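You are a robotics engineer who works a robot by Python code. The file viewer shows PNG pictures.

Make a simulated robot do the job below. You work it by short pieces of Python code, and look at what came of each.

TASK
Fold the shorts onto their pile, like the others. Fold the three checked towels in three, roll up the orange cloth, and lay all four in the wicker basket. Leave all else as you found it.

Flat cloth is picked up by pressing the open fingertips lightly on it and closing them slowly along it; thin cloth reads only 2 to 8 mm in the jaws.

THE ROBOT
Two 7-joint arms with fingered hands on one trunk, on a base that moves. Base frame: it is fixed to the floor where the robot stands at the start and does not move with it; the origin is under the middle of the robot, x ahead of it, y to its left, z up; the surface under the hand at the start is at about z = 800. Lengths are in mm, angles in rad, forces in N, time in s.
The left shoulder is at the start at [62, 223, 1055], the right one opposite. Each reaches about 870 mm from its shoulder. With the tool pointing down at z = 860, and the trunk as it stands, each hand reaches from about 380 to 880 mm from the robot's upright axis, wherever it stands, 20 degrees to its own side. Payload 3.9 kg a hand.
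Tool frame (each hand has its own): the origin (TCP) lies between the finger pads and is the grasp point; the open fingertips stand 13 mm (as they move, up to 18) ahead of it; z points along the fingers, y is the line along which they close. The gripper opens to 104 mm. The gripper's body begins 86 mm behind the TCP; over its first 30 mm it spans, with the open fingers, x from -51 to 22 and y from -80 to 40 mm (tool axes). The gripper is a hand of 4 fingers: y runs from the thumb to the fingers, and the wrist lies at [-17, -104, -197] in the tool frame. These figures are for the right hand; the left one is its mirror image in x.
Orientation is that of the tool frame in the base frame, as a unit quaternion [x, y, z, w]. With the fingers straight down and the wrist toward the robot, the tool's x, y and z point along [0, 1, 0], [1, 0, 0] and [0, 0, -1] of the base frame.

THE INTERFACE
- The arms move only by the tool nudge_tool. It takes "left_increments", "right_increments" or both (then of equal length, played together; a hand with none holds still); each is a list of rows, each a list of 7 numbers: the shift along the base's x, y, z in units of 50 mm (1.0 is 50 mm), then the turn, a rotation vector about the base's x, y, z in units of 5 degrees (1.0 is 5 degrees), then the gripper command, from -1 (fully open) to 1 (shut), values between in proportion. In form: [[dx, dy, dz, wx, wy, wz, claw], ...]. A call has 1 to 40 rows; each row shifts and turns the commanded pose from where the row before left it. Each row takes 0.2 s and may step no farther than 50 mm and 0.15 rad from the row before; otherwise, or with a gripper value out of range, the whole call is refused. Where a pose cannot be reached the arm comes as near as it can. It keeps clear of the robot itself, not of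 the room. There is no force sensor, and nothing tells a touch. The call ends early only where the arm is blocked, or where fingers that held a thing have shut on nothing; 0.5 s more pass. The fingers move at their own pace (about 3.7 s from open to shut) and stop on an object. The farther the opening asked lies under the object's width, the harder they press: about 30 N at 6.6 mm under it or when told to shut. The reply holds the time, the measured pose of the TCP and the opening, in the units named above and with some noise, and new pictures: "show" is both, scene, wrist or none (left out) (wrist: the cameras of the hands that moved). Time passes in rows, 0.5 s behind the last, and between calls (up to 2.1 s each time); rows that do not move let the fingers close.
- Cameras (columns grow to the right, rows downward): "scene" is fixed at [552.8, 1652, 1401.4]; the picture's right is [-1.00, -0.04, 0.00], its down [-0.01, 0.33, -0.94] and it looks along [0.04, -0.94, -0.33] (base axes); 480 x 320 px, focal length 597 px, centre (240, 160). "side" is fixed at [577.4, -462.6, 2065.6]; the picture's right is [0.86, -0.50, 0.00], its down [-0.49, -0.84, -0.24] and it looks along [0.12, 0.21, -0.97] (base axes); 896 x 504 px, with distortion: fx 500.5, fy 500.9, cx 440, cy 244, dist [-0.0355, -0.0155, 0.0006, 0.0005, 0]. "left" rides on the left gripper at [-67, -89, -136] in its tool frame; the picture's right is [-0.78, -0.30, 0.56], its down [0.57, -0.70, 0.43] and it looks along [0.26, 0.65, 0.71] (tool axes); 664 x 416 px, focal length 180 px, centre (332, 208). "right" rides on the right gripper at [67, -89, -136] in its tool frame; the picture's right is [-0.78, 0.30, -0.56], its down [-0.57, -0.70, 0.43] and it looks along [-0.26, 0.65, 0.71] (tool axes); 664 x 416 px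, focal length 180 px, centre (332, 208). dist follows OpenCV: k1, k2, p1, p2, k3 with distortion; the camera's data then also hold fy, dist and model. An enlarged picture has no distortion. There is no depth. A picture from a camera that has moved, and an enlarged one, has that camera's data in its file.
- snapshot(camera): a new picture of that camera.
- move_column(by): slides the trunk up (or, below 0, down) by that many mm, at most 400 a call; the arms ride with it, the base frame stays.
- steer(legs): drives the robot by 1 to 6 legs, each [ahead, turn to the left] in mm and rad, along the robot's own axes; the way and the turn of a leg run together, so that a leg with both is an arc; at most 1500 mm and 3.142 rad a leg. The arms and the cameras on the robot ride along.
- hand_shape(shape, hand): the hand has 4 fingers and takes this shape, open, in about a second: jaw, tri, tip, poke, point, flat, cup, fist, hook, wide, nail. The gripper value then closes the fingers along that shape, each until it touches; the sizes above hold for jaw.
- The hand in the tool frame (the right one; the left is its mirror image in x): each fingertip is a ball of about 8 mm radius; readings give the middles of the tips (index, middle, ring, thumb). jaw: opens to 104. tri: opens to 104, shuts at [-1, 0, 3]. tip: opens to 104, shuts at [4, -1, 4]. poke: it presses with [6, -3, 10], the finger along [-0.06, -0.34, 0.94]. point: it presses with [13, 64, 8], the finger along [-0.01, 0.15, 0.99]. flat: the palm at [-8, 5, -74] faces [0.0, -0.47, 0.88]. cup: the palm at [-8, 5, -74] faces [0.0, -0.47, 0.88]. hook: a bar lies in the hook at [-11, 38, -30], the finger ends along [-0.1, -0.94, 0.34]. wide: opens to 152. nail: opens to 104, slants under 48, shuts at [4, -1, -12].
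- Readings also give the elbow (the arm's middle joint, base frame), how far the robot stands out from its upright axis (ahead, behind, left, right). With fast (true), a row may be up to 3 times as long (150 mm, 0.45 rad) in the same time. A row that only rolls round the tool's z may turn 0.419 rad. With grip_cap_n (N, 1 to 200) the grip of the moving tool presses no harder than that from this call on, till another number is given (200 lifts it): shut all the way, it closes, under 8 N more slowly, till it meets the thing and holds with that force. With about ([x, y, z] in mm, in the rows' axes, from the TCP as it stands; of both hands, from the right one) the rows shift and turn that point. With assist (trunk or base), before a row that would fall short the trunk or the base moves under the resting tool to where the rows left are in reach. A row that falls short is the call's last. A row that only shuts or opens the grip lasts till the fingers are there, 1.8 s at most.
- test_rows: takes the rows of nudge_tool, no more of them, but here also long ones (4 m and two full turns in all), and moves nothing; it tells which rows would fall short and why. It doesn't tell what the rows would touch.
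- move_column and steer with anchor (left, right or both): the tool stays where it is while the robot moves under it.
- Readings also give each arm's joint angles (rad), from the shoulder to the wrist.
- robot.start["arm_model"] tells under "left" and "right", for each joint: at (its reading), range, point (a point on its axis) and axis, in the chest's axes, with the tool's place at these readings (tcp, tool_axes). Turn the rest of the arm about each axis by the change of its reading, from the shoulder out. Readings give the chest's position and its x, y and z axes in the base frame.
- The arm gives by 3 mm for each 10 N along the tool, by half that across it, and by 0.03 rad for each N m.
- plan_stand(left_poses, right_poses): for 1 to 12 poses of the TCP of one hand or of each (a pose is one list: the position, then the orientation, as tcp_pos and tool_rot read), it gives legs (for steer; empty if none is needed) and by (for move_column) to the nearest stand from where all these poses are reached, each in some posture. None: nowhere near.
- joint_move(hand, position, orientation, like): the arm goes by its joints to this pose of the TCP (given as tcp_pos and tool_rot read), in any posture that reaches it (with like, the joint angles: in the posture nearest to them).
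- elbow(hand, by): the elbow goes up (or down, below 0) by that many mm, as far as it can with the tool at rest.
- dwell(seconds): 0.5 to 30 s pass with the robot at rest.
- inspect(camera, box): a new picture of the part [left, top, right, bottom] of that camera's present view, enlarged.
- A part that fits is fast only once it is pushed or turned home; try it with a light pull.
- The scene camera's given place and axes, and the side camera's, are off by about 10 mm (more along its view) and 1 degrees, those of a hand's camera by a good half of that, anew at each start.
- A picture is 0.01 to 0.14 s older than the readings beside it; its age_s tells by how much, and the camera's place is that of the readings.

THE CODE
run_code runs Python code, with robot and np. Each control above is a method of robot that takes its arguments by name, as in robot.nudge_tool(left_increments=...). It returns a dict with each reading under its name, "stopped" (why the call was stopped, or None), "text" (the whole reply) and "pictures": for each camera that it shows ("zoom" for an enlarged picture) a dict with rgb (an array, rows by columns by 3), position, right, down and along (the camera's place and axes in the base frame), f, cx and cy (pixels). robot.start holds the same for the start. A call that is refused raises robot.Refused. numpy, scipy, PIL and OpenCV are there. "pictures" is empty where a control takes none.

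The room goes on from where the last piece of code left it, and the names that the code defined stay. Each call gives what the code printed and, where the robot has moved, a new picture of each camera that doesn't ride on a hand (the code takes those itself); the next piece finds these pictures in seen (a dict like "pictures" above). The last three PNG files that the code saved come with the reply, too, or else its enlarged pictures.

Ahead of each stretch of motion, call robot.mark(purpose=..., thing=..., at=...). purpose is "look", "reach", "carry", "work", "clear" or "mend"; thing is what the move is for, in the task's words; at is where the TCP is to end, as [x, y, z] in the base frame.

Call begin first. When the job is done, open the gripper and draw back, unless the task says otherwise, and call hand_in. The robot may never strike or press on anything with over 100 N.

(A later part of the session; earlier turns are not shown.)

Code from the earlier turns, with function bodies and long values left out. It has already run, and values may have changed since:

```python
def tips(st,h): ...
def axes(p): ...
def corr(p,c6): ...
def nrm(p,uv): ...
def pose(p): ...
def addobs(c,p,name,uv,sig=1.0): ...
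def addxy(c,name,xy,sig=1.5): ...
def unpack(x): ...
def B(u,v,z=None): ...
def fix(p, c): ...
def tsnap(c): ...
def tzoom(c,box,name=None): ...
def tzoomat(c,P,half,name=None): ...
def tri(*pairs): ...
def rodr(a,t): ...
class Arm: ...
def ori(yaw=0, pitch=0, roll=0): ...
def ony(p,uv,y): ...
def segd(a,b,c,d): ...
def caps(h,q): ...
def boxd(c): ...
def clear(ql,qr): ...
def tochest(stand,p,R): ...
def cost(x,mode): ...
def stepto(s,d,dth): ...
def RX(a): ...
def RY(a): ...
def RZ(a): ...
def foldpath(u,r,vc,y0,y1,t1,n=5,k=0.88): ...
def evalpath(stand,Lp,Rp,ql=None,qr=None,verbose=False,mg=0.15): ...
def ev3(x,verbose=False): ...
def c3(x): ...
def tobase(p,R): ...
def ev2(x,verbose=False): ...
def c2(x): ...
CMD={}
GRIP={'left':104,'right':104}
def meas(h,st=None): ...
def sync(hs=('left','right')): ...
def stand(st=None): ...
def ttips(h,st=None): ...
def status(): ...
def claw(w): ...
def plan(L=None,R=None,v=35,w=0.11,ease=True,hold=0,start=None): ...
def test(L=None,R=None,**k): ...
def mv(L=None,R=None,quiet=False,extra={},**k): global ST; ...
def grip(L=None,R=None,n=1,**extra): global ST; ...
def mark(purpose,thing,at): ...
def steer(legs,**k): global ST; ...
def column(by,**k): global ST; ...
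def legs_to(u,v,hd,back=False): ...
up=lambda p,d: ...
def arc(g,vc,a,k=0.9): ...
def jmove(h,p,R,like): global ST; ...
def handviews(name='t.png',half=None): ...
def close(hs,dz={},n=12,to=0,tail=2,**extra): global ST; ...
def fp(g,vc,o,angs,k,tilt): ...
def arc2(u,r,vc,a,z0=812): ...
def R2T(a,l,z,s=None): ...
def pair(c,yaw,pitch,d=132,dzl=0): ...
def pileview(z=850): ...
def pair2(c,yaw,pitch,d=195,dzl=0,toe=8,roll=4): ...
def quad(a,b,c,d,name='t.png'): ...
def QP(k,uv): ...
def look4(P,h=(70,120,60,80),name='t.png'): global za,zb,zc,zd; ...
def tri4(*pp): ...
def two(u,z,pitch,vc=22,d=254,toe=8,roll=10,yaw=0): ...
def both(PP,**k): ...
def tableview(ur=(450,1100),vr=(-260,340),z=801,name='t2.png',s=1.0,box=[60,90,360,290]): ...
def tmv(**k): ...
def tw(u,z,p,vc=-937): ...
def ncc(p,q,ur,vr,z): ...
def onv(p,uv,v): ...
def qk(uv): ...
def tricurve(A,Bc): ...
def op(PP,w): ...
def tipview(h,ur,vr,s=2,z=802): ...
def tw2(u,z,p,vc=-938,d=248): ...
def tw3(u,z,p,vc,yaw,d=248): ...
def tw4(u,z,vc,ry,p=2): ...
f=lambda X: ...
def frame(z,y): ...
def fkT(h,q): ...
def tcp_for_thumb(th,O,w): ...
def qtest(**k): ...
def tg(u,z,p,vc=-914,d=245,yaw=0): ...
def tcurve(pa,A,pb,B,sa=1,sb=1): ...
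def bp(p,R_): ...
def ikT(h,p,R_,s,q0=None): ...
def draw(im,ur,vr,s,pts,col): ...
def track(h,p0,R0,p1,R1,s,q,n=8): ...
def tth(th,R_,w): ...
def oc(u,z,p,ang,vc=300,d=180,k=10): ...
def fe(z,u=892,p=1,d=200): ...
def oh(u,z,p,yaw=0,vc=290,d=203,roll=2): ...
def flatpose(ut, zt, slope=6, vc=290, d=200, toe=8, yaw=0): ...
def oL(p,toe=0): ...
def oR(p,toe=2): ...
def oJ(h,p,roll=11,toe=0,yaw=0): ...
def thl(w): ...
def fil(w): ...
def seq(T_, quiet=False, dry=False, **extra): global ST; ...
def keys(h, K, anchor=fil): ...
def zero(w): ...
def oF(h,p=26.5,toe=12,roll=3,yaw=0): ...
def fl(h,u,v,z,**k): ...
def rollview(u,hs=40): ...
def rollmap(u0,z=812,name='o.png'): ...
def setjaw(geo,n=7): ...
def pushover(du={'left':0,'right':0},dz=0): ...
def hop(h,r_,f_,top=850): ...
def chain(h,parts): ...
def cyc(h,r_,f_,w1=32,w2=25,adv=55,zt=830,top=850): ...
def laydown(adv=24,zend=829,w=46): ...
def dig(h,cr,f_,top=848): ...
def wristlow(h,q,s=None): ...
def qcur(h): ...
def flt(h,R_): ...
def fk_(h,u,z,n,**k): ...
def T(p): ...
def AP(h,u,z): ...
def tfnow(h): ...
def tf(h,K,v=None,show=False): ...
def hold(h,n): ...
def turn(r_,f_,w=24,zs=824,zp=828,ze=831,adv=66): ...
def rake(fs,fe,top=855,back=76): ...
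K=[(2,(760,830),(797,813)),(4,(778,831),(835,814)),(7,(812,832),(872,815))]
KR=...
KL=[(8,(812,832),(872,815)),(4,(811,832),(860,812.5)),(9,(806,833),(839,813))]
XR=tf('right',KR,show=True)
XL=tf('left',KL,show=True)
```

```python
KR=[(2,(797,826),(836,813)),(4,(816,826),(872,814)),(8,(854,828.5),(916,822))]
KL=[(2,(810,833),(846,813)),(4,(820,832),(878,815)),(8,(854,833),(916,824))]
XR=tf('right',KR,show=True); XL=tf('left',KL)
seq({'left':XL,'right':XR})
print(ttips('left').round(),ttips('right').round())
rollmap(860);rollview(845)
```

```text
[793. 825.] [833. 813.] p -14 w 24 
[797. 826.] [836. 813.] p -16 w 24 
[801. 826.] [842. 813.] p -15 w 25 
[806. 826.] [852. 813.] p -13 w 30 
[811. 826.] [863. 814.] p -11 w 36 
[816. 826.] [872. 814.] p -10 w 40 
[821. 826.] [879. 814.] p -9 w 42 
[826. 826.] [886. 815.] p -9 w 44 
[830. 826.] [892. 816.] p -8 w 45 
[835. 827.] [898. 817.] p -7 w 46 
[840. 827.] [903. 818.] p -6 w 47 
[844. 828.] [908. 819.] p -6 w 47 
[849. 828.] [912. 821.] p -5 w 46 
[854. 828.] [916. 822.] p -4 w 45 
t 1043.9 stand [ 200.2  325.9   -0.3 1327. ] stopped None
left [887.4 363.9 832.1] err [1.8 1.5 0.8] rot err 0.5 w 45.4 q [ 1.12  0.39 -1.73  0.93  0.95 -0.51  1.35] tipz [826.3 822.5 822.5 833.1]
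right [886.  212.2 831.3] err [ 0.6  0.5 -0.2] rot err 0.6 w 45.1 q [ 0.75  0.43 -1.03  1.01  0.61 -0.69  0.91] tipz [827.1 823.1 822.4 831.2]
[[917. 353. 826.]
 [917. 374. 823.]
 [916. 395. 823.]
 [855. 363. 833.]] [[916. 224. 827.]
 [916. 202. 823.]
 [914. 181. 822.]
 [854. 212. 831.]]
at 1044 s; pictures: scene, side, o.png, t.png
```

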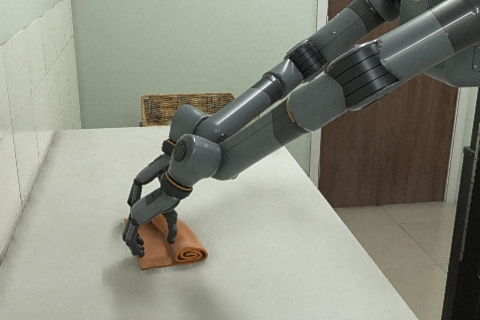

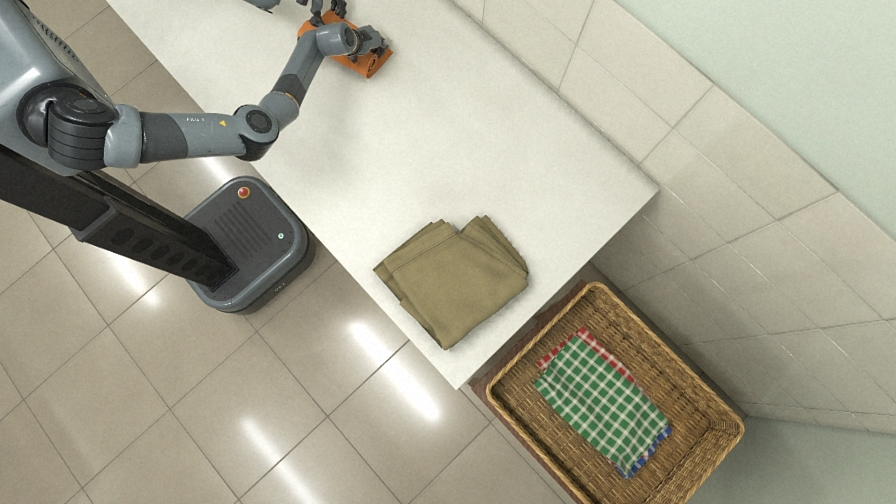

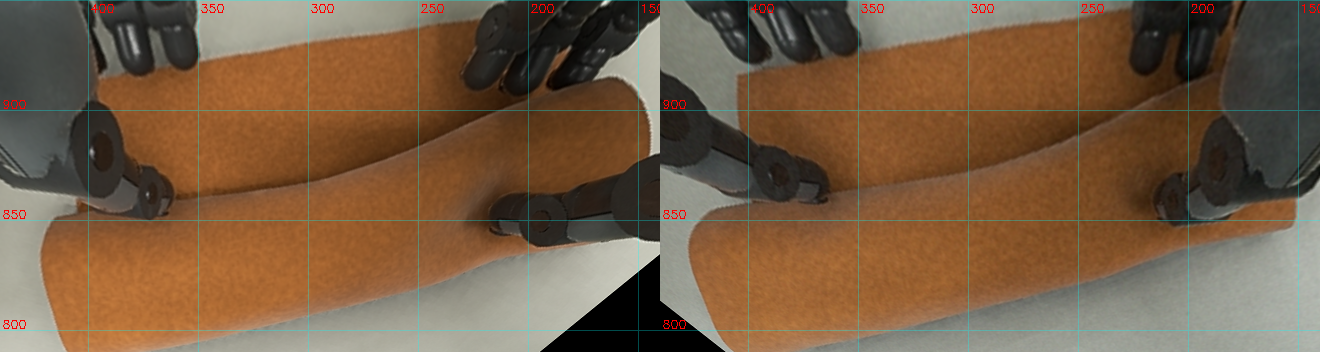

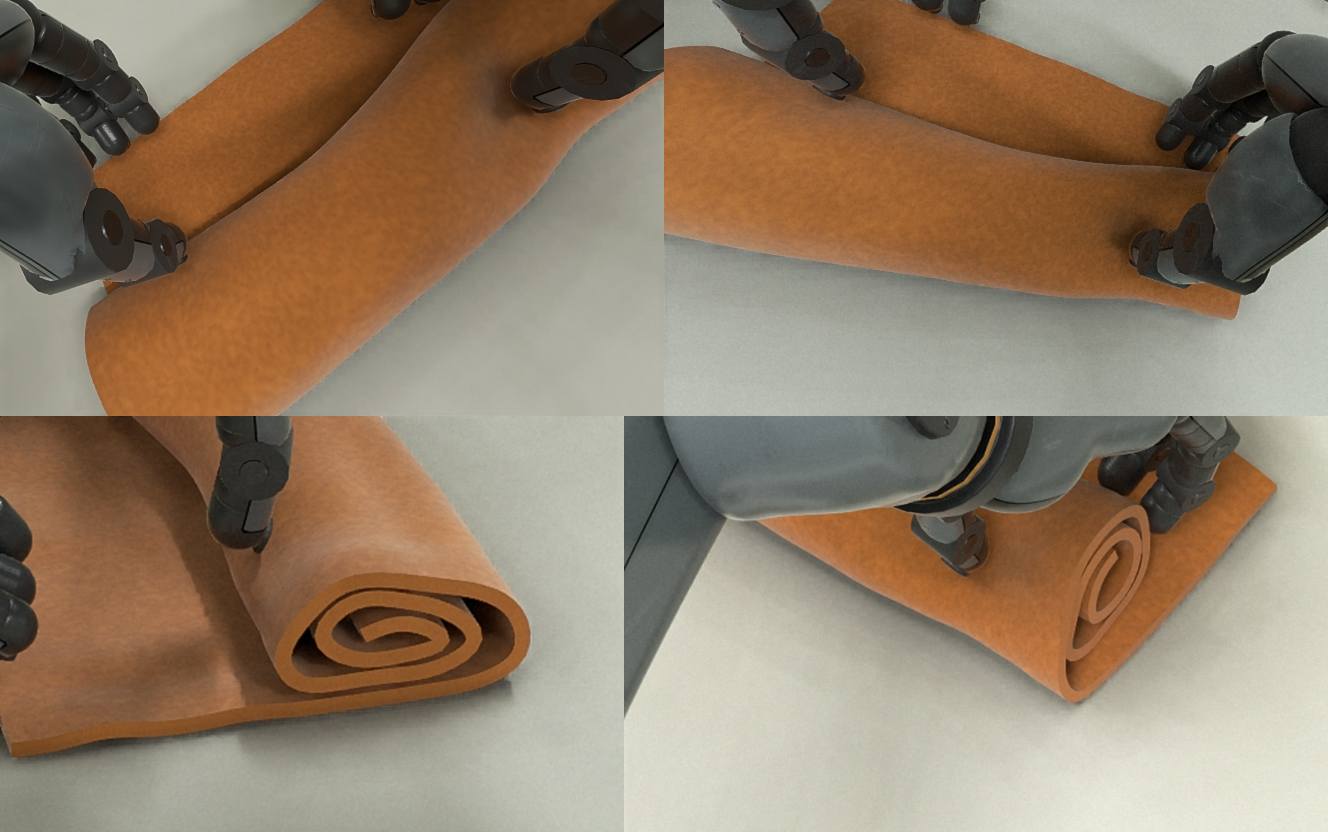

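```python
KL=[(3,(848,852),(912,830)),(5,(788,850),(878,822)),(5,(781,807),(868,813)),(5,(804,808),(864,813)),(3,(815,816),(863,813)),(2,(822,823),(863,813))]
XL=tf('left',KL,show=True)
seq({'left':XL},dry=True)
_c=CMD['left'];_g=GRIP['left']
KL2=KL+[(2,(830,827),(868,813)),(4,(849,828),(905,814)),(6,(880,830),(942,824))]
seq({'left':tf('left',KL2)},dry=True)
seq({'right':tf('right',[(3,(868,834),(930,828)),(4,(890,834),(950,834))])},dry=True)
```

```text
[853. 842.] [915. 827.] p -12 w 47 
[851. 849.] [914. 829.] p -16 w 49 
[848. 852.] [912. 830.] p -17 w 50 
[840. 852.] [908. 829.] p -17 w 54 
[826. 852.] [900. 828.] p -16 w 60 !
[809. 851.] [891. 826.] p -16 w 68 !
[795. 851.] [883. 824.] p -16 w 74 !
[788. 850.] [878. 822.] p -16 w 77 
[786. 845.] [875. 820.] p -14 w 75 
[784. 834.] [873. 818.] p -9 w 73 
[782. 822.] [871. 815.] p -3 w 71 
[781. 811.] [869. 814.] p 3 w 70 
[781. 807.] [868. 813.] p 5 w 70 
[783. 807.] [867. 813.] p 5 w 67 
[787. 807.] [866. 813.] p 6 w 62 
[793. 807.] [865. 813.] p 6 w 55 !
[799. 808.] [865. 813.] p 6 w 48 !
[804. 808.] [864. 813.] p 7 w 43 
[808. 810.] [864. 813.] p 5 w 38 
[811. 813.] [863. 813.] p 2 w 34 
[815. 816.] [863. 813.] p -1 w 31 
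[819. 819.] [863. 813.] p -6 w 27 
[822. 823.] [863. 813.] p -11 w 25 
every row is in reach
left fingertips at the last pose, as now bent (base frame): [[775.0, 537.0, 814.0], [770.0, 557.0, 810.0], [764.0, 578.0, 810.0], [713.0, 533.0, 825.0]]
every row is in reach
left fingertips at the last pose, as now bent (base frame): [[843.0, 552.0, 827.0], [838.0, 572.0, 823.0], [832.0, 593.0, 823.0], [779.0, 548.0, 830.0]]
every row is in reach
right fingertips at the last pose, as now bent (base frame): [[878.0, 426.0, 839.0], [883.0, 406.0, 835.0], [888.0, 386.0, 834.0], [821.0, 403.0, 836.0]]
at 1044 s; pictures: scene, side
```

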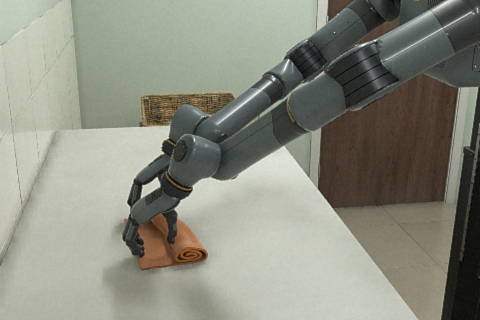

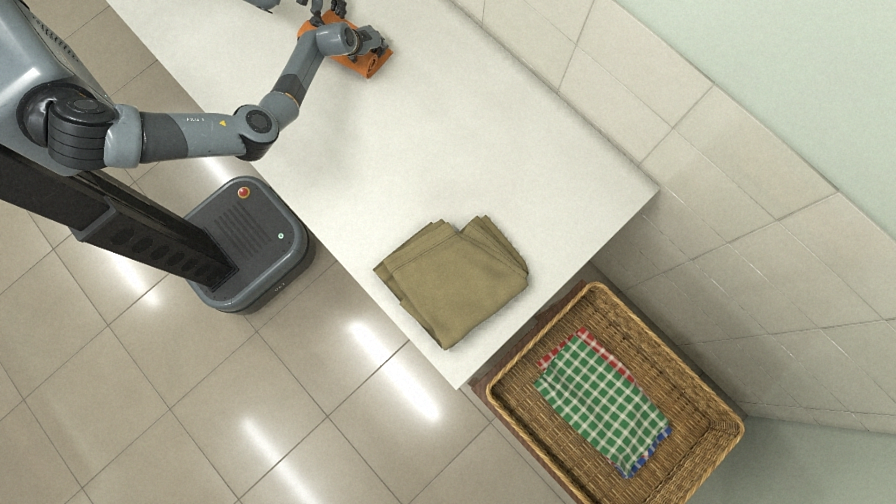

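```python
KL=[(3,(848,852),(912,830)),(6,(788,850),(878,822)),(5,(781,807),(868,813)),(6,(804,808),(864,813)),(3,(815,816),(863,813)),(2,(821,823),(863,813))]
seq({'left':tf('left',KL)})
print(ttips('left').round(),ttips('right').round())
rollmap(870);rollview(855)
```

```text
t 1049.5 stand [ 199.9  326.4   -0.3 1326.5] stopped None
left [845.5 363.6 820.9] err [2.7 1.3 0.2] rot err 0.5 w 20.2 q [ 1.17  0.46 -1.84  1.11  0.96 -0.52  1.48] tipz [816.6 812.7 811.8 822.4]
right [885.8 212.1 831.4] err [ 0.3  0.5 -0.1] rot err 0.7 w 45.1 q [ 0.75  0.44 -1.03  1.01  0.61 -0.7   0.91] tipz [827.1 823.1 822.4 831.4]
[[860. 355. 817.]
 [860. 374. 813.]
 [857. 395. 812.]
 [832. 364. 822.]] [[916. 224. 827.]
 [915. 202. 823.]
 [914. 181. 822.]
 [854. 212. 831.]]
at 1050 s; pictures: scene, side, o.png, t.png
```

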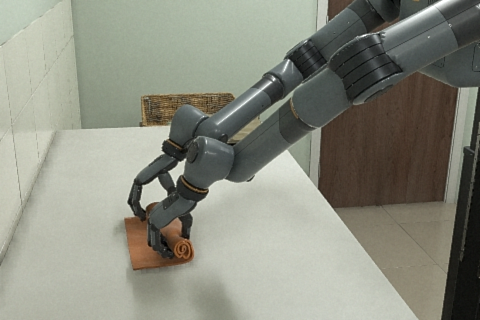

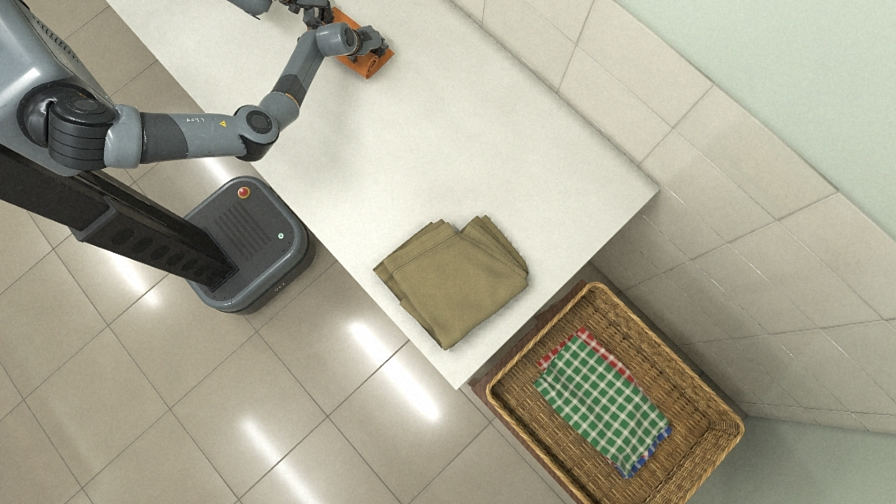

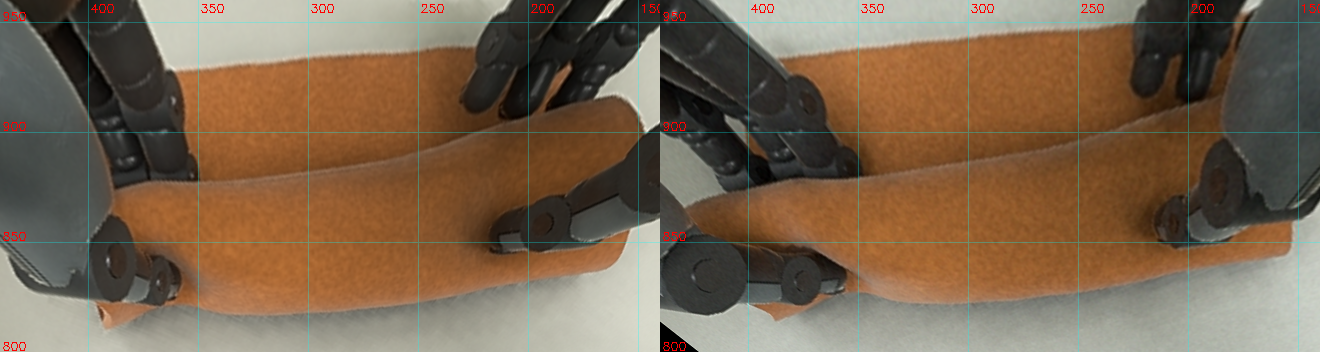

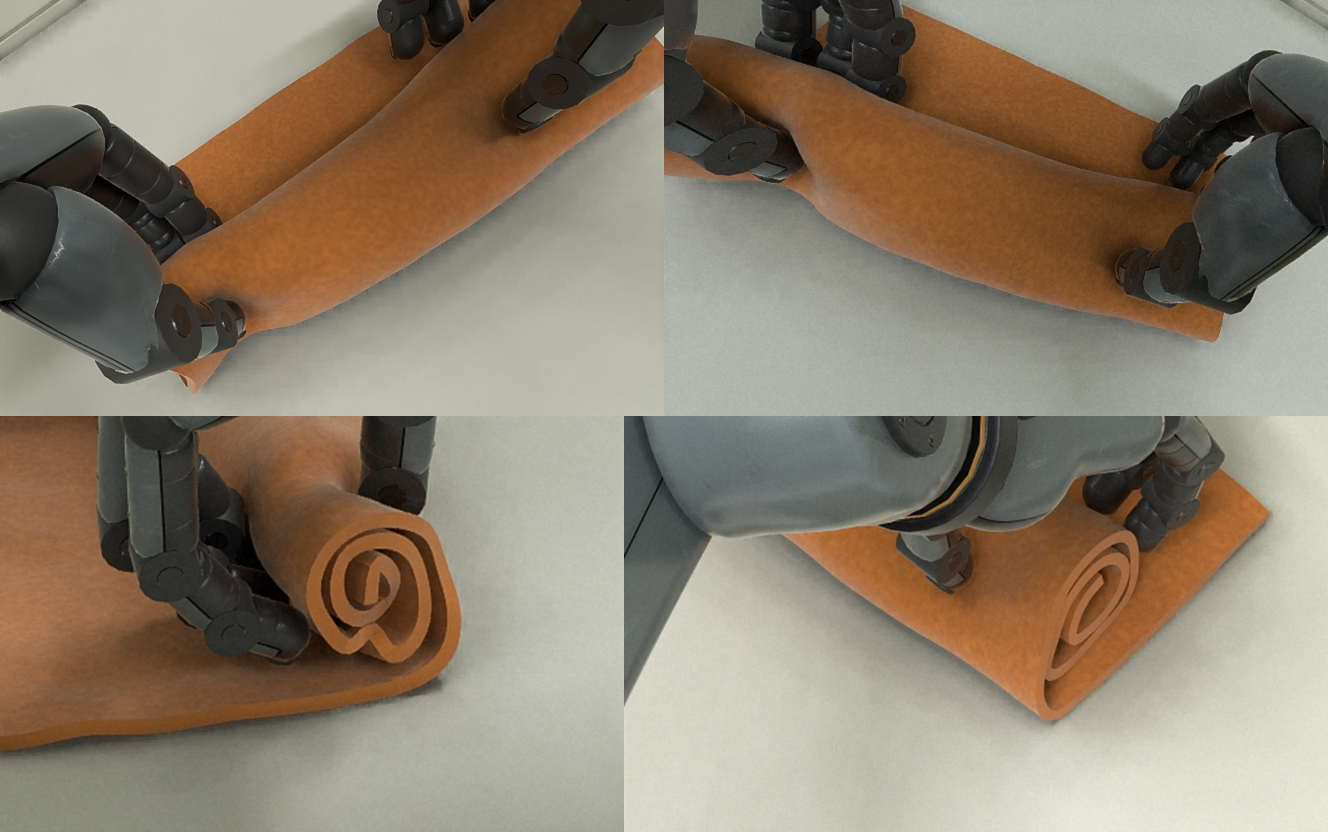

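```python
KL=[(2,(832,828),(870,813)),(4,(850,829),(905,815)),(8,(888,834),(950,828))]
KR=[(2,(854,828.5),(916,822)),(4,(858,831),(924,824)),(8,(890,834),(952,832))]
XL=tf('left',KL,show=True); XR=tf('right',KR)
seq({'left':XL,'right':XR})
print(ttips('left').round(),ttips('right').round())
rollmap(890);rollview(885)
```

```text
[827. 826.] [866. 813.] p -16 w 24 
[832. 828.] [870. 813.] p -19 w 23 
[837. 828.] [877. 813.] p -18 w 25 
[841. 829.] [886. 814.] p -16 w 30 
[846. 829.] [896. 814.] p -14 w 35 
[850. 829.] [905. 815.] p -12 w 39 
[855. 829.] [912. 816.] p -11 w 41 
[859. 830.] [919. 817.] p -10 w 43 
[864. 830.] [925. 818.] p -9 w 45 
[869. 831.] [931. 820.] p -8 w 46 
[873. 832.] [937. 822.] p -7 w 46 
[878. 832.] [942. 824.] p -6 w 46 
[883. 833.] [946. 826.] p -5 w 46 
[888. 834.] [950. 828.] p -4 w 45 
t 1053.3 stand [ 200.   325.9   -0.3 1326.4] stopped None
left [921.6 363.4 834.3] err [2.2 1.1 0.5] rot err 0.3 w 45.1 q [ 1.18  0.24 -1.87  0.67  1.2  -0.39  1.23] tipz [830.7 826.6 826.4 833.6]
right [922.2 211.7 839.5] err [0.9 0.  0.2] rot err 0.6 w 44.8 q [ 0.82  0.36 -1.03  0.83  0.61 -0.58  0.88] tipz [837.3 833.5 832.7 837. ]
[[951. 353. 831.]
 [952. 373. 827.]
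 [953. 395. 826.]
 [889. 363. 834.]] [[952. 222. 837.]
 [952. 201. 834.]
 [951. 181. 833.]
 [891. 212. 837.]]
at 1053 s; pictures: scene, side, o.png, t.png
```

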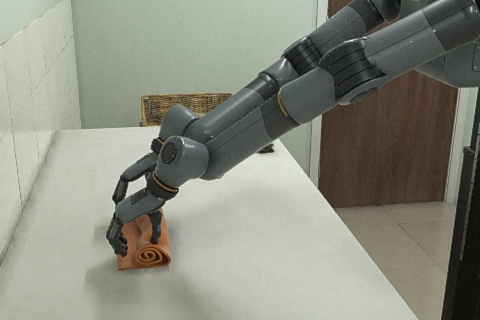

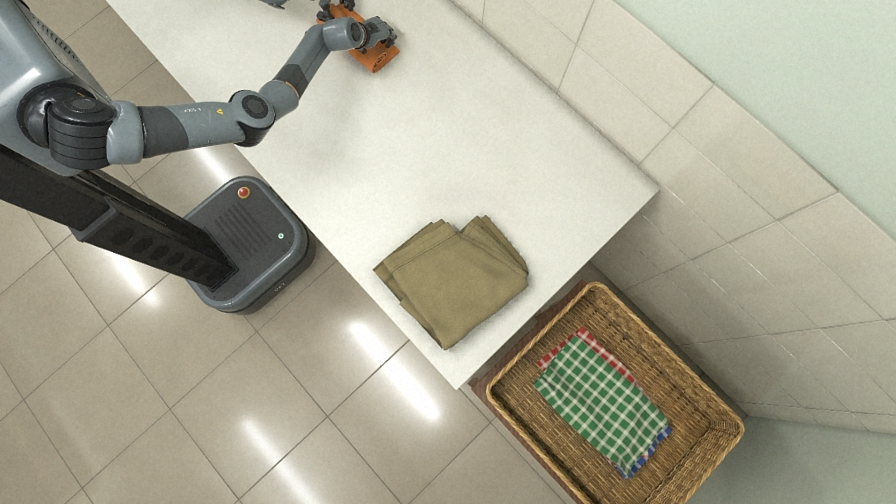

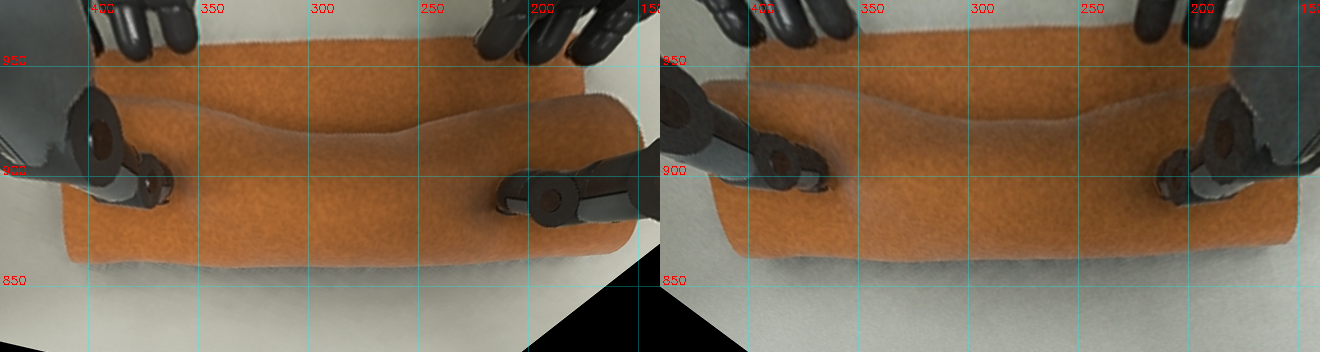

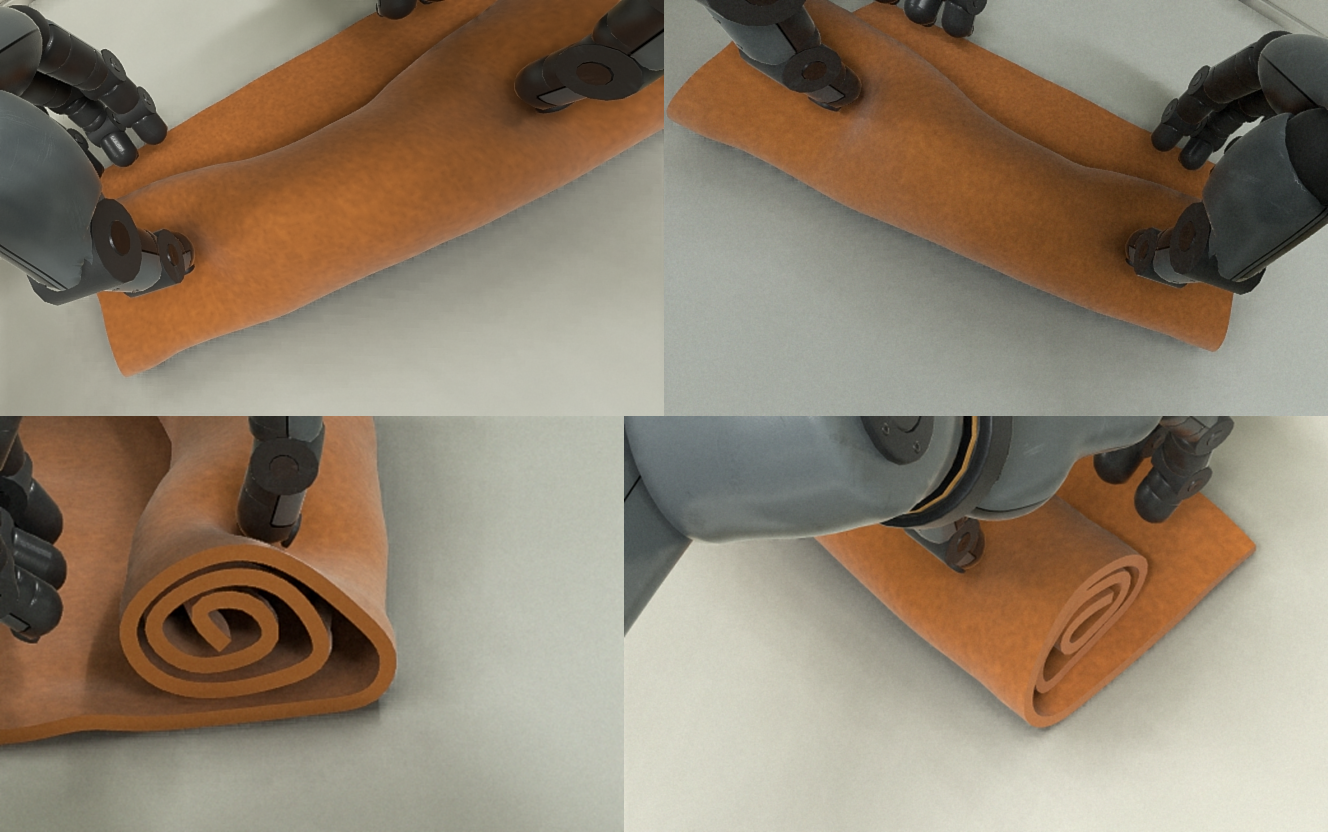

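```python
K=[(4,(904,836),(964,840)),(3,(901,860),(966,852)),(6,(848,858),(950,826))]
XL=tf('left',K,show=True); XR=tf('right',K)
seq({'left':XL,'right':XR},dry=True)
```

```text
[894. 834.] [955. 831.] p -2 w 43 
[899. 835.] [959. 834.] p 1 w 42 
[903. 835.] [962. 837.] p 3 w 42 
[904. 836.] [964. 840.] p 6 w 43 
[904. 843.] [965. 845.] p 4 w 44 
[903. 854.] [966. 850.] p -2 w 46 
[901. 860.] [966. 852.] p -5 w 48 
[898. 860.] [965. 851.] p -6 w 51 
[892. 860.] [964. 850.] p -7 w 55 
[884. 860.] [962. 846.] p -8 w 61 !
[874. 859.] [958. 842.] p -11 w 69 !
[861. 859.] [955. 835.] p -13 w 79 !
[848. 858.] [950. 826.] p -16 w 89 !
every row is in reach
left fingertips at the last pose, as now bent (base frame): [[829.0, 549.0, 835.0], [824.0, 569.0, 831.0], [820.0, 590.0, 831.0], [769.0, 546.0, 852.0]]
right fingertips at the last pose, as now bent (base frame): [[857.0, 421.0, 837.0], [860.0, 401.0, 833.0], [865.0, 381.0, 83
at 1053 s; pictures: scene, side
```

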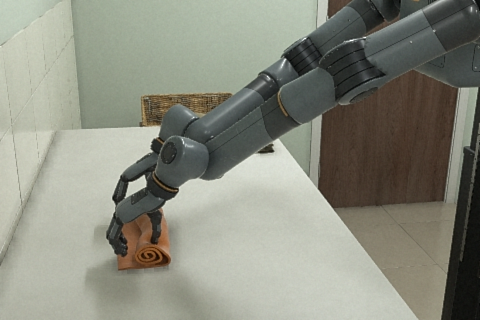

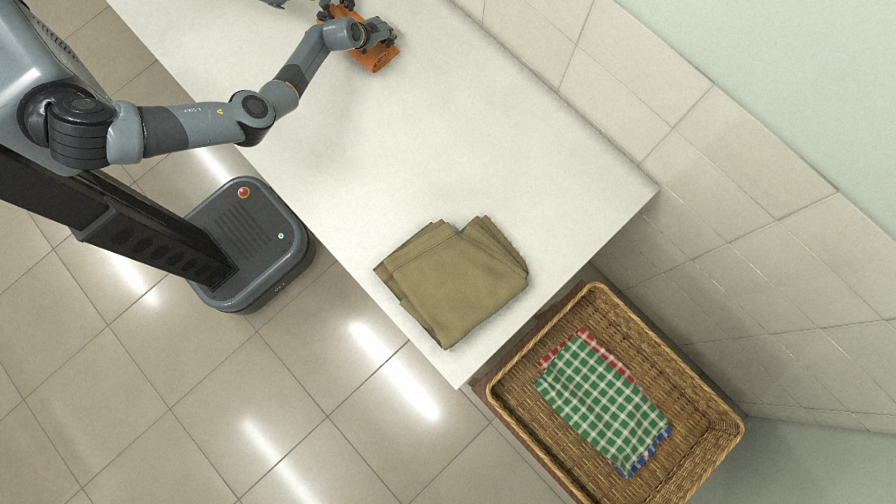

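```python
K=[(4,(906,836),(966,840)),(3,(902,860),(969,852)),(8,(852,858),(956,836))]
seq({'left':tf('left',K),'right':tf('right',K)})
print(ttips('left').round(),ttips('right').round())
rollmap(900);rollview(895)
```

```text
t 1056.9 stand [ 200.2  326.    -0.3 1327. ] stopped None
left [907.2 363.7 850.4] err [2.4 1.4 0.7] rot err 0.2 w 89.6 q [ 1.25  0.27 -1.87  0.74  1.46 -0.51  1.04] tipz [838.5 834.  834.  857.5]
right [905.4 211.7 852.9] err [ 0.6  0.1 -0.3] rot err 0.5 w 89.6 q [ 0.9   0.38 -1.05  0.84  0.87 -0.78  0.74] tipz [841.4 837.  836.2 860.7]
[[957. 351. 839.]
 [957. 374. 834.]
 [957. 397. 834.]
 [855. 364. 858.]] [[956. 225. 841.]
 [955. 202. 837.]
 [956. 178. 836.]
 [851. 213. 861.]]
at 1057 s; pictures: scene, side, o.png, t.png
```

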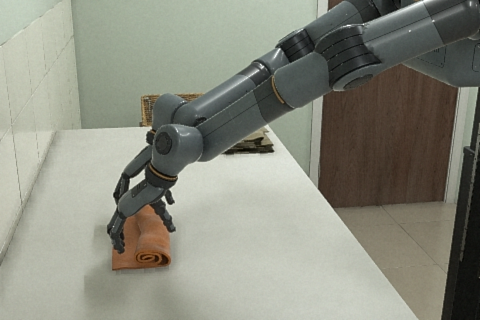

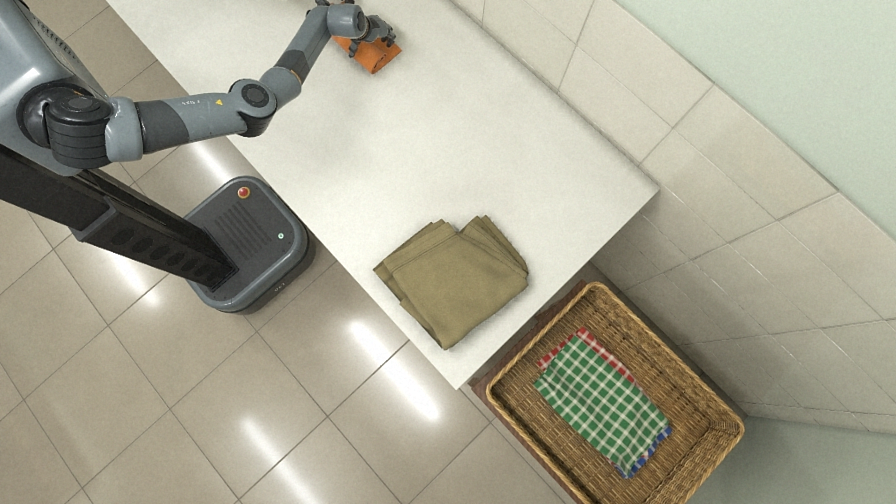

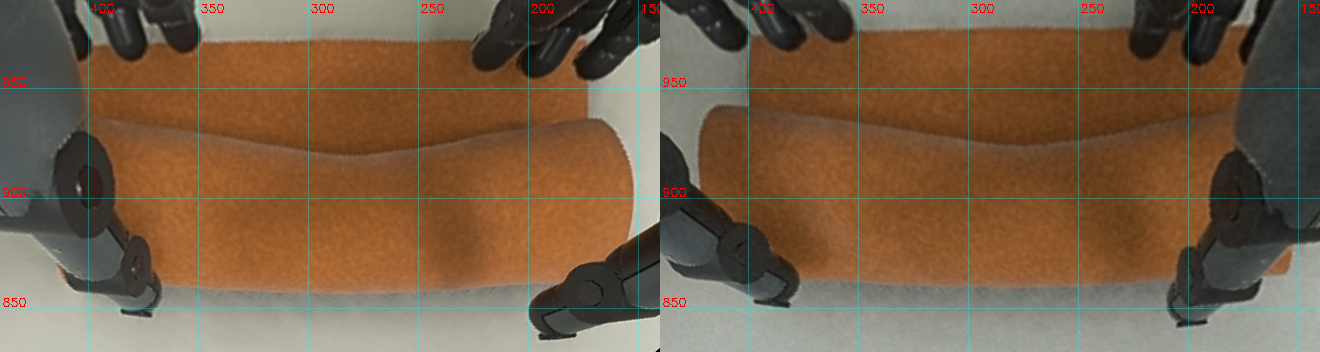

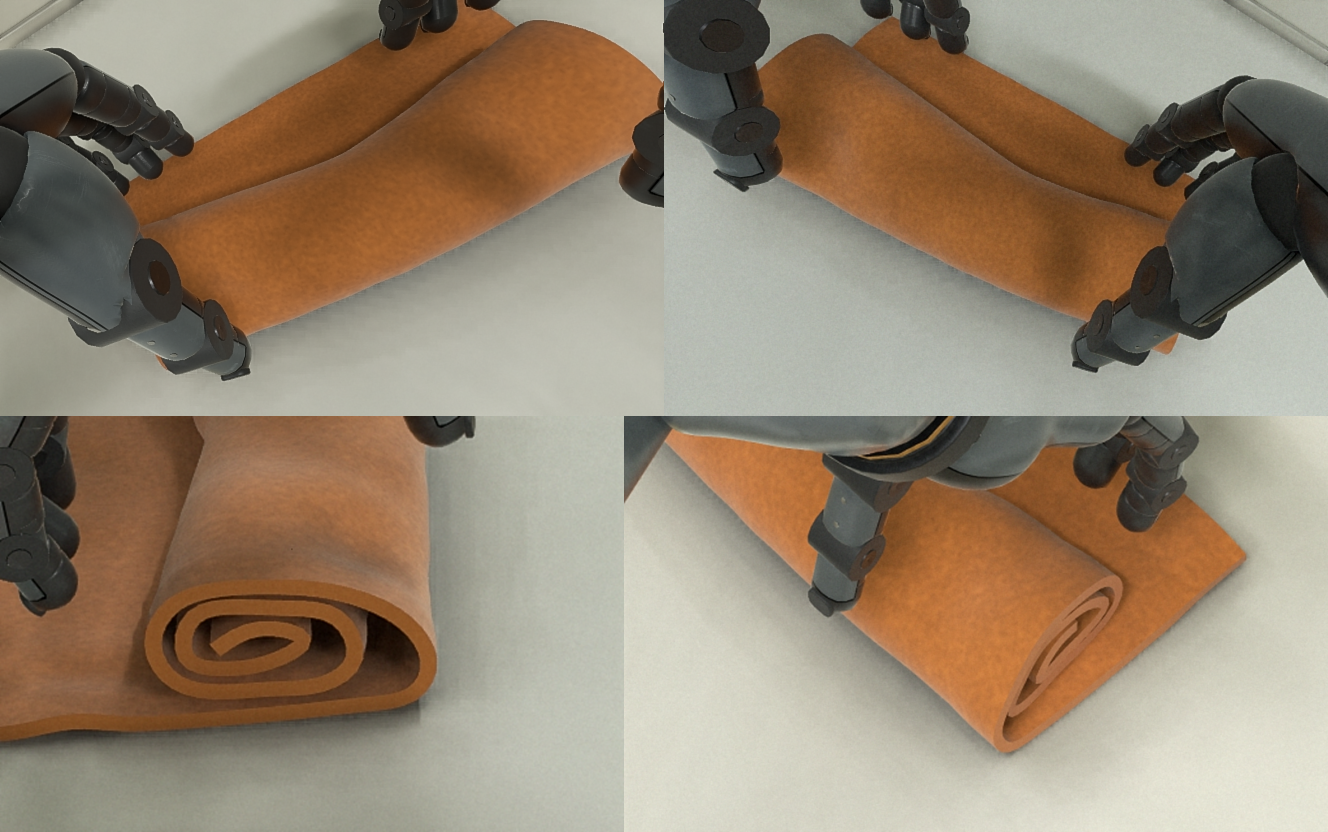

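```python
K=[(3,(866,846),(952,834)),(5,(868,817.5),(945,831)),(7,(892,817),(937,829))]
XL=tf('left',K,show=True); XR=tf('right',K)
seq({'left':XL,'right':XR})
print(ttips('left').round(),ttips('right').round())
rollmap(900);rollview(905)
```

```text
[858. 854.] [955. 835.] p -10 w 81 !
[863. 850.] [953. 835.] p -9 w 74 !
[866. 846.] [952. 834.] p -7 w 69 
[867. 840.] [951. 833.] p -3 w 67 
[867. 833.] [949. 833.] p 1 w 65 
[867. 825.] [948. 832.] p 6 w 63 
[867. 820.] [946. 831.] p 10 w 62 
[868. 818.] [945. 831.] p 11 w 61 
[869. 817.] [944. 831.] p 12 w 58 
[871. 817.] [943. 830.] p 12 w 55 
[874. 817.] [941. 830.] p 12 w 51 
[878. 817.] [940. 830.] p 13 w 46 
[882. 817.] [939. 829.] p 14 w 41 
[887. 817.] [938. 829.] p 15 w 35 
[892. 817.] [937. 829.] p 17 w 29 
t 1060.4 stand [ 199.8  326.    -0.3 1327.1] stopped None
left [916.6 363.9 826.5] err [2.7 1.5 0.7] rot err 0.6 w 23.0 q [ 0.92  0.35 -1.63  0.73 -0.27 -0.39  2.22] tipz [828.8 828.1 825.4 824.1]
right [914.8 211.6 829.1] err [ 0.9 -0.  -0.2] rot err 0.6 w 22.1 q [ 0.57  0.3  -0.82  0.85 -0.24 -0.33  1.32] tipz [832.2 829.7 828.2 824.9]
[[934. 356. 829.]
 [937. 374. 828.]
 [935. 394. 825.]
 [908. 363. 824.]] [[932. 220. 832.]
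 [935. 201. 830.]
 [932. 180. 828.]
 [903. 213. 825.]]
at 1061 s; pictures: scene, side, o.png, t.png
```

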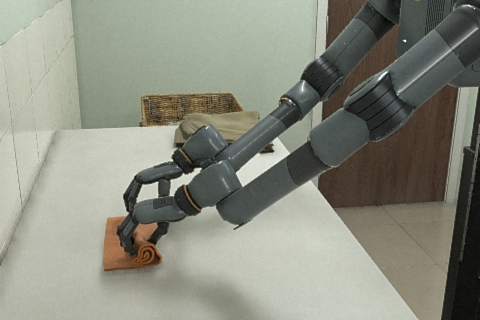

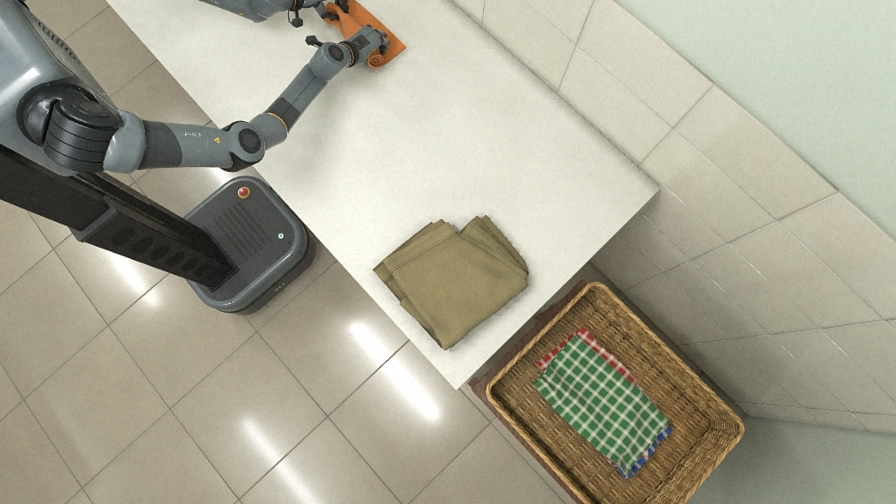

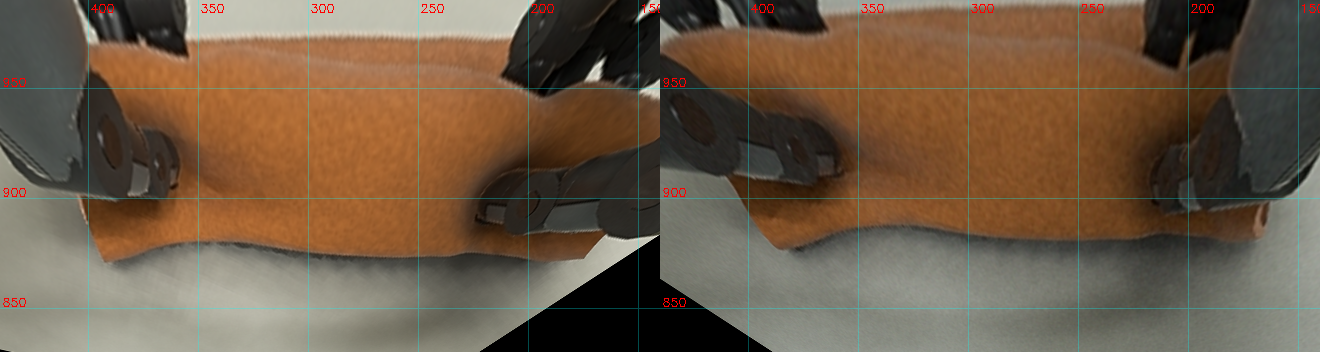

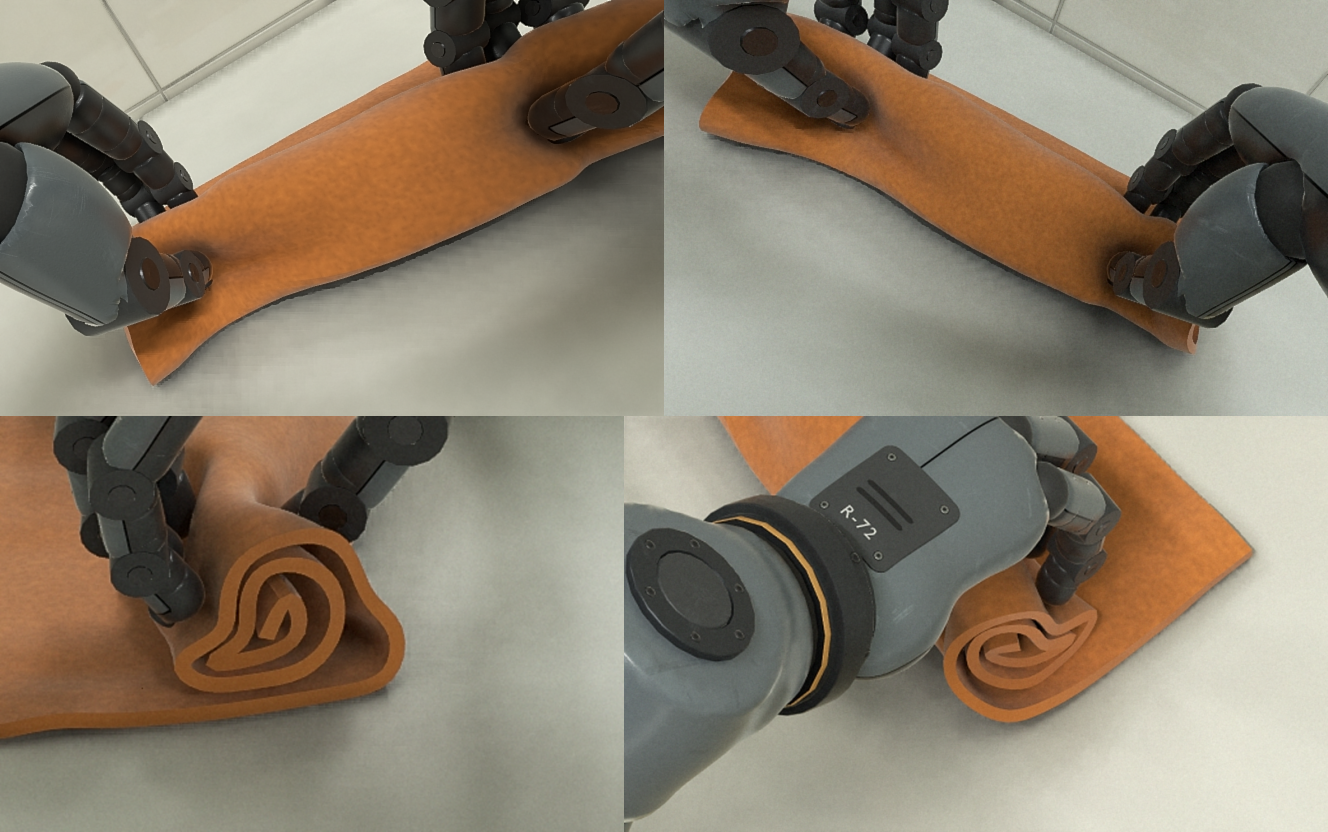

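```python
TT={}
for h in ('left','right'):
    TT[h]=keys(h,[(5,AP(h,895,852),oJ(h,-2),27),(5,AP(h,845,846),oJ(h,-22),27),(5,AP(h,795,832),oJ(h,-36),27)],anchor=zero)
seq(TT)
print(ttips('left').round(),ttips('right').round())
rollmap(810);rollview(800,45)
```

```text
t 1065.2 stand [ 200.1  325.9   -0.3 1326.5] stopped None
left [796.7 364.1 833.1] err [1.7 2.1 1.1] rot err 0.2 w 27.4 q [ 1.25  0.35 -1.78  0.9   1.79 -0.85  0.85] tipz [819.1 814.9 815.3 844.9]
right [795.8 212.5 835.2] err [ 0.8  0.5 -0.3] rot err 0.6 w 28.8 q [ 0.88  0.45 -1.09  0.98  1.17 -1.16  0.72] tipz [820.8 817.9 817.7 845.8]
[[812. 355. 819.]
 [811. 374. 815.]
 [810. 395. 815.]
 [776. 363. 845.]] [[812. 222. 821.]
 [810. 202. 818.]
 [811. 182. 818.]
 [776. 213. 846.]]
at 1065 s; pictures: scene, side, o.png, t.png
```

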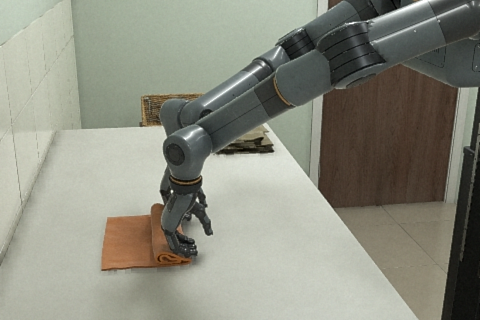

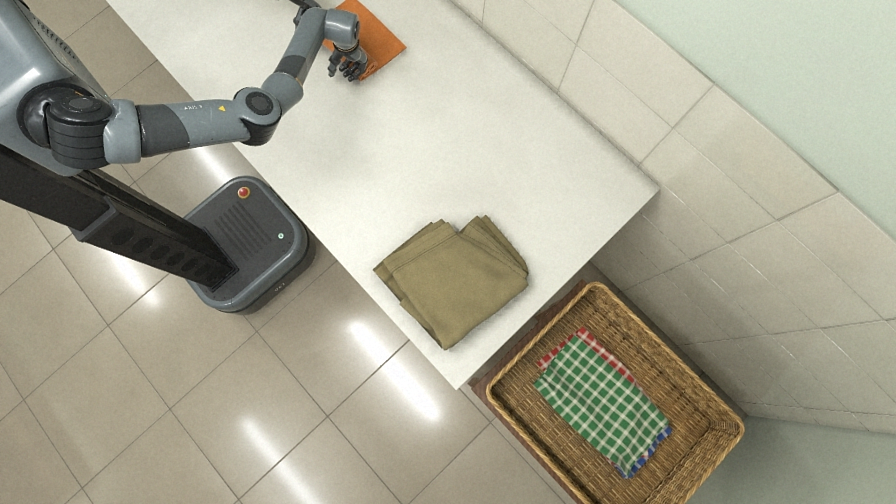

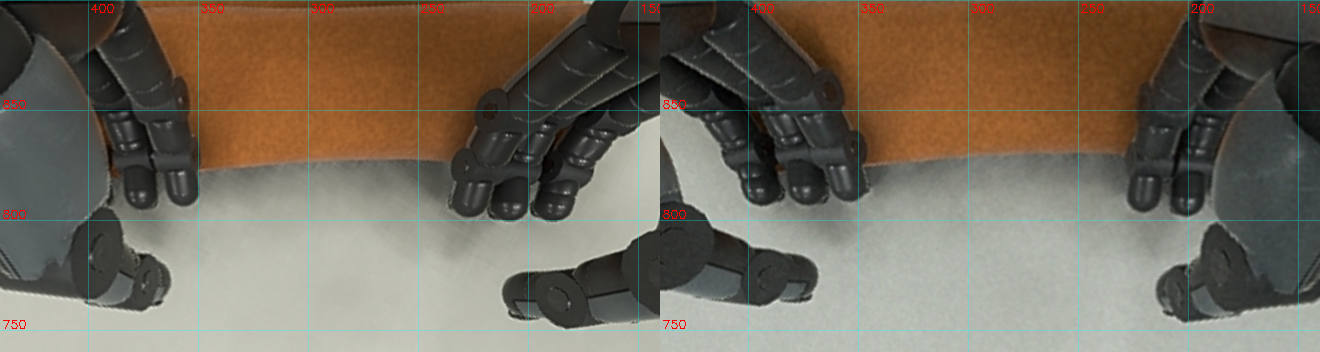

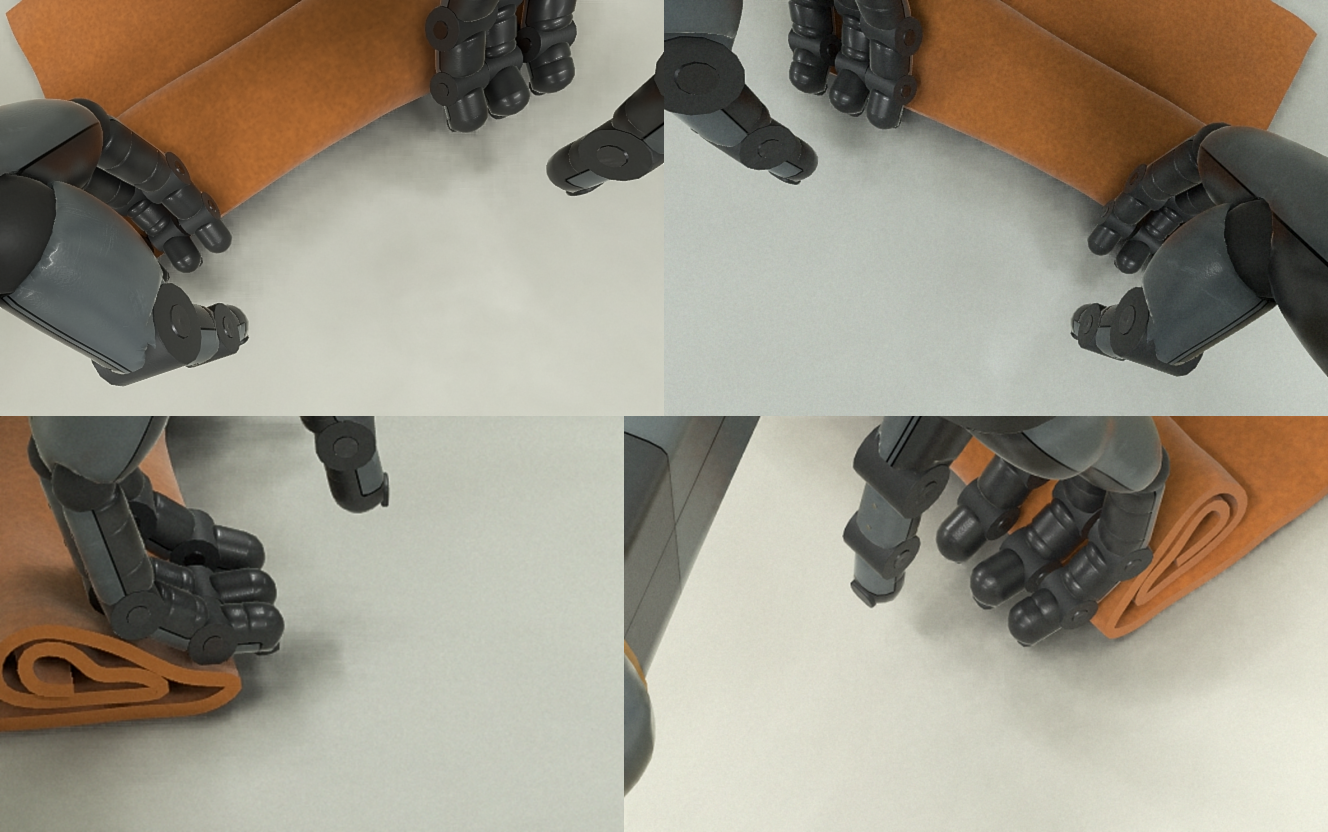

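```python
mark('mend','orange cloth',[830,287,885])
TT={}
for h in ('left','right'):
    TT[h]=keys(h,[(3,AP(h,797,862),oJ(h,-32),42),(6,AP(h,835,885),oJ(h,-8),75)],anchor=zero)
seq(TT)
print(ttips('left').round(),ttips('right').round())
rollmap(900);rollview(860,50)
```

```text
t 1067.5 stand [ 200.2  326.4   -0.3 1327.6] stopped None
left [836.6 363.3 885.8] err [1.6 1.3 0.8] rot err 0.2 w 74.5 q [ 1.43  0.59 -2.09  1.41  0.82 -0.47  1.87] tipz [877.1 873.6 872.7 889.6]
right [835.6 212.8 887.7] err [ 0.6  0.8 -0.8] rot err 0.5 w 73.1 q [ 0.74  0.68 -1.09  1.45  0.65 -0.89  1.09] tipz [879.3 875.7 874.8 892. ]
[[881. 352. 877.]
 [880. 373. 874.]
 [880. 396. 873.]
 [791. 363. 890.]] [[880. 224. 879.]
 [879. 203. 876.]
 [879. 180. 875.]
 [790. 214. 892.]]
at 1067 s; pictures: scene, side, o.png, t.png
```

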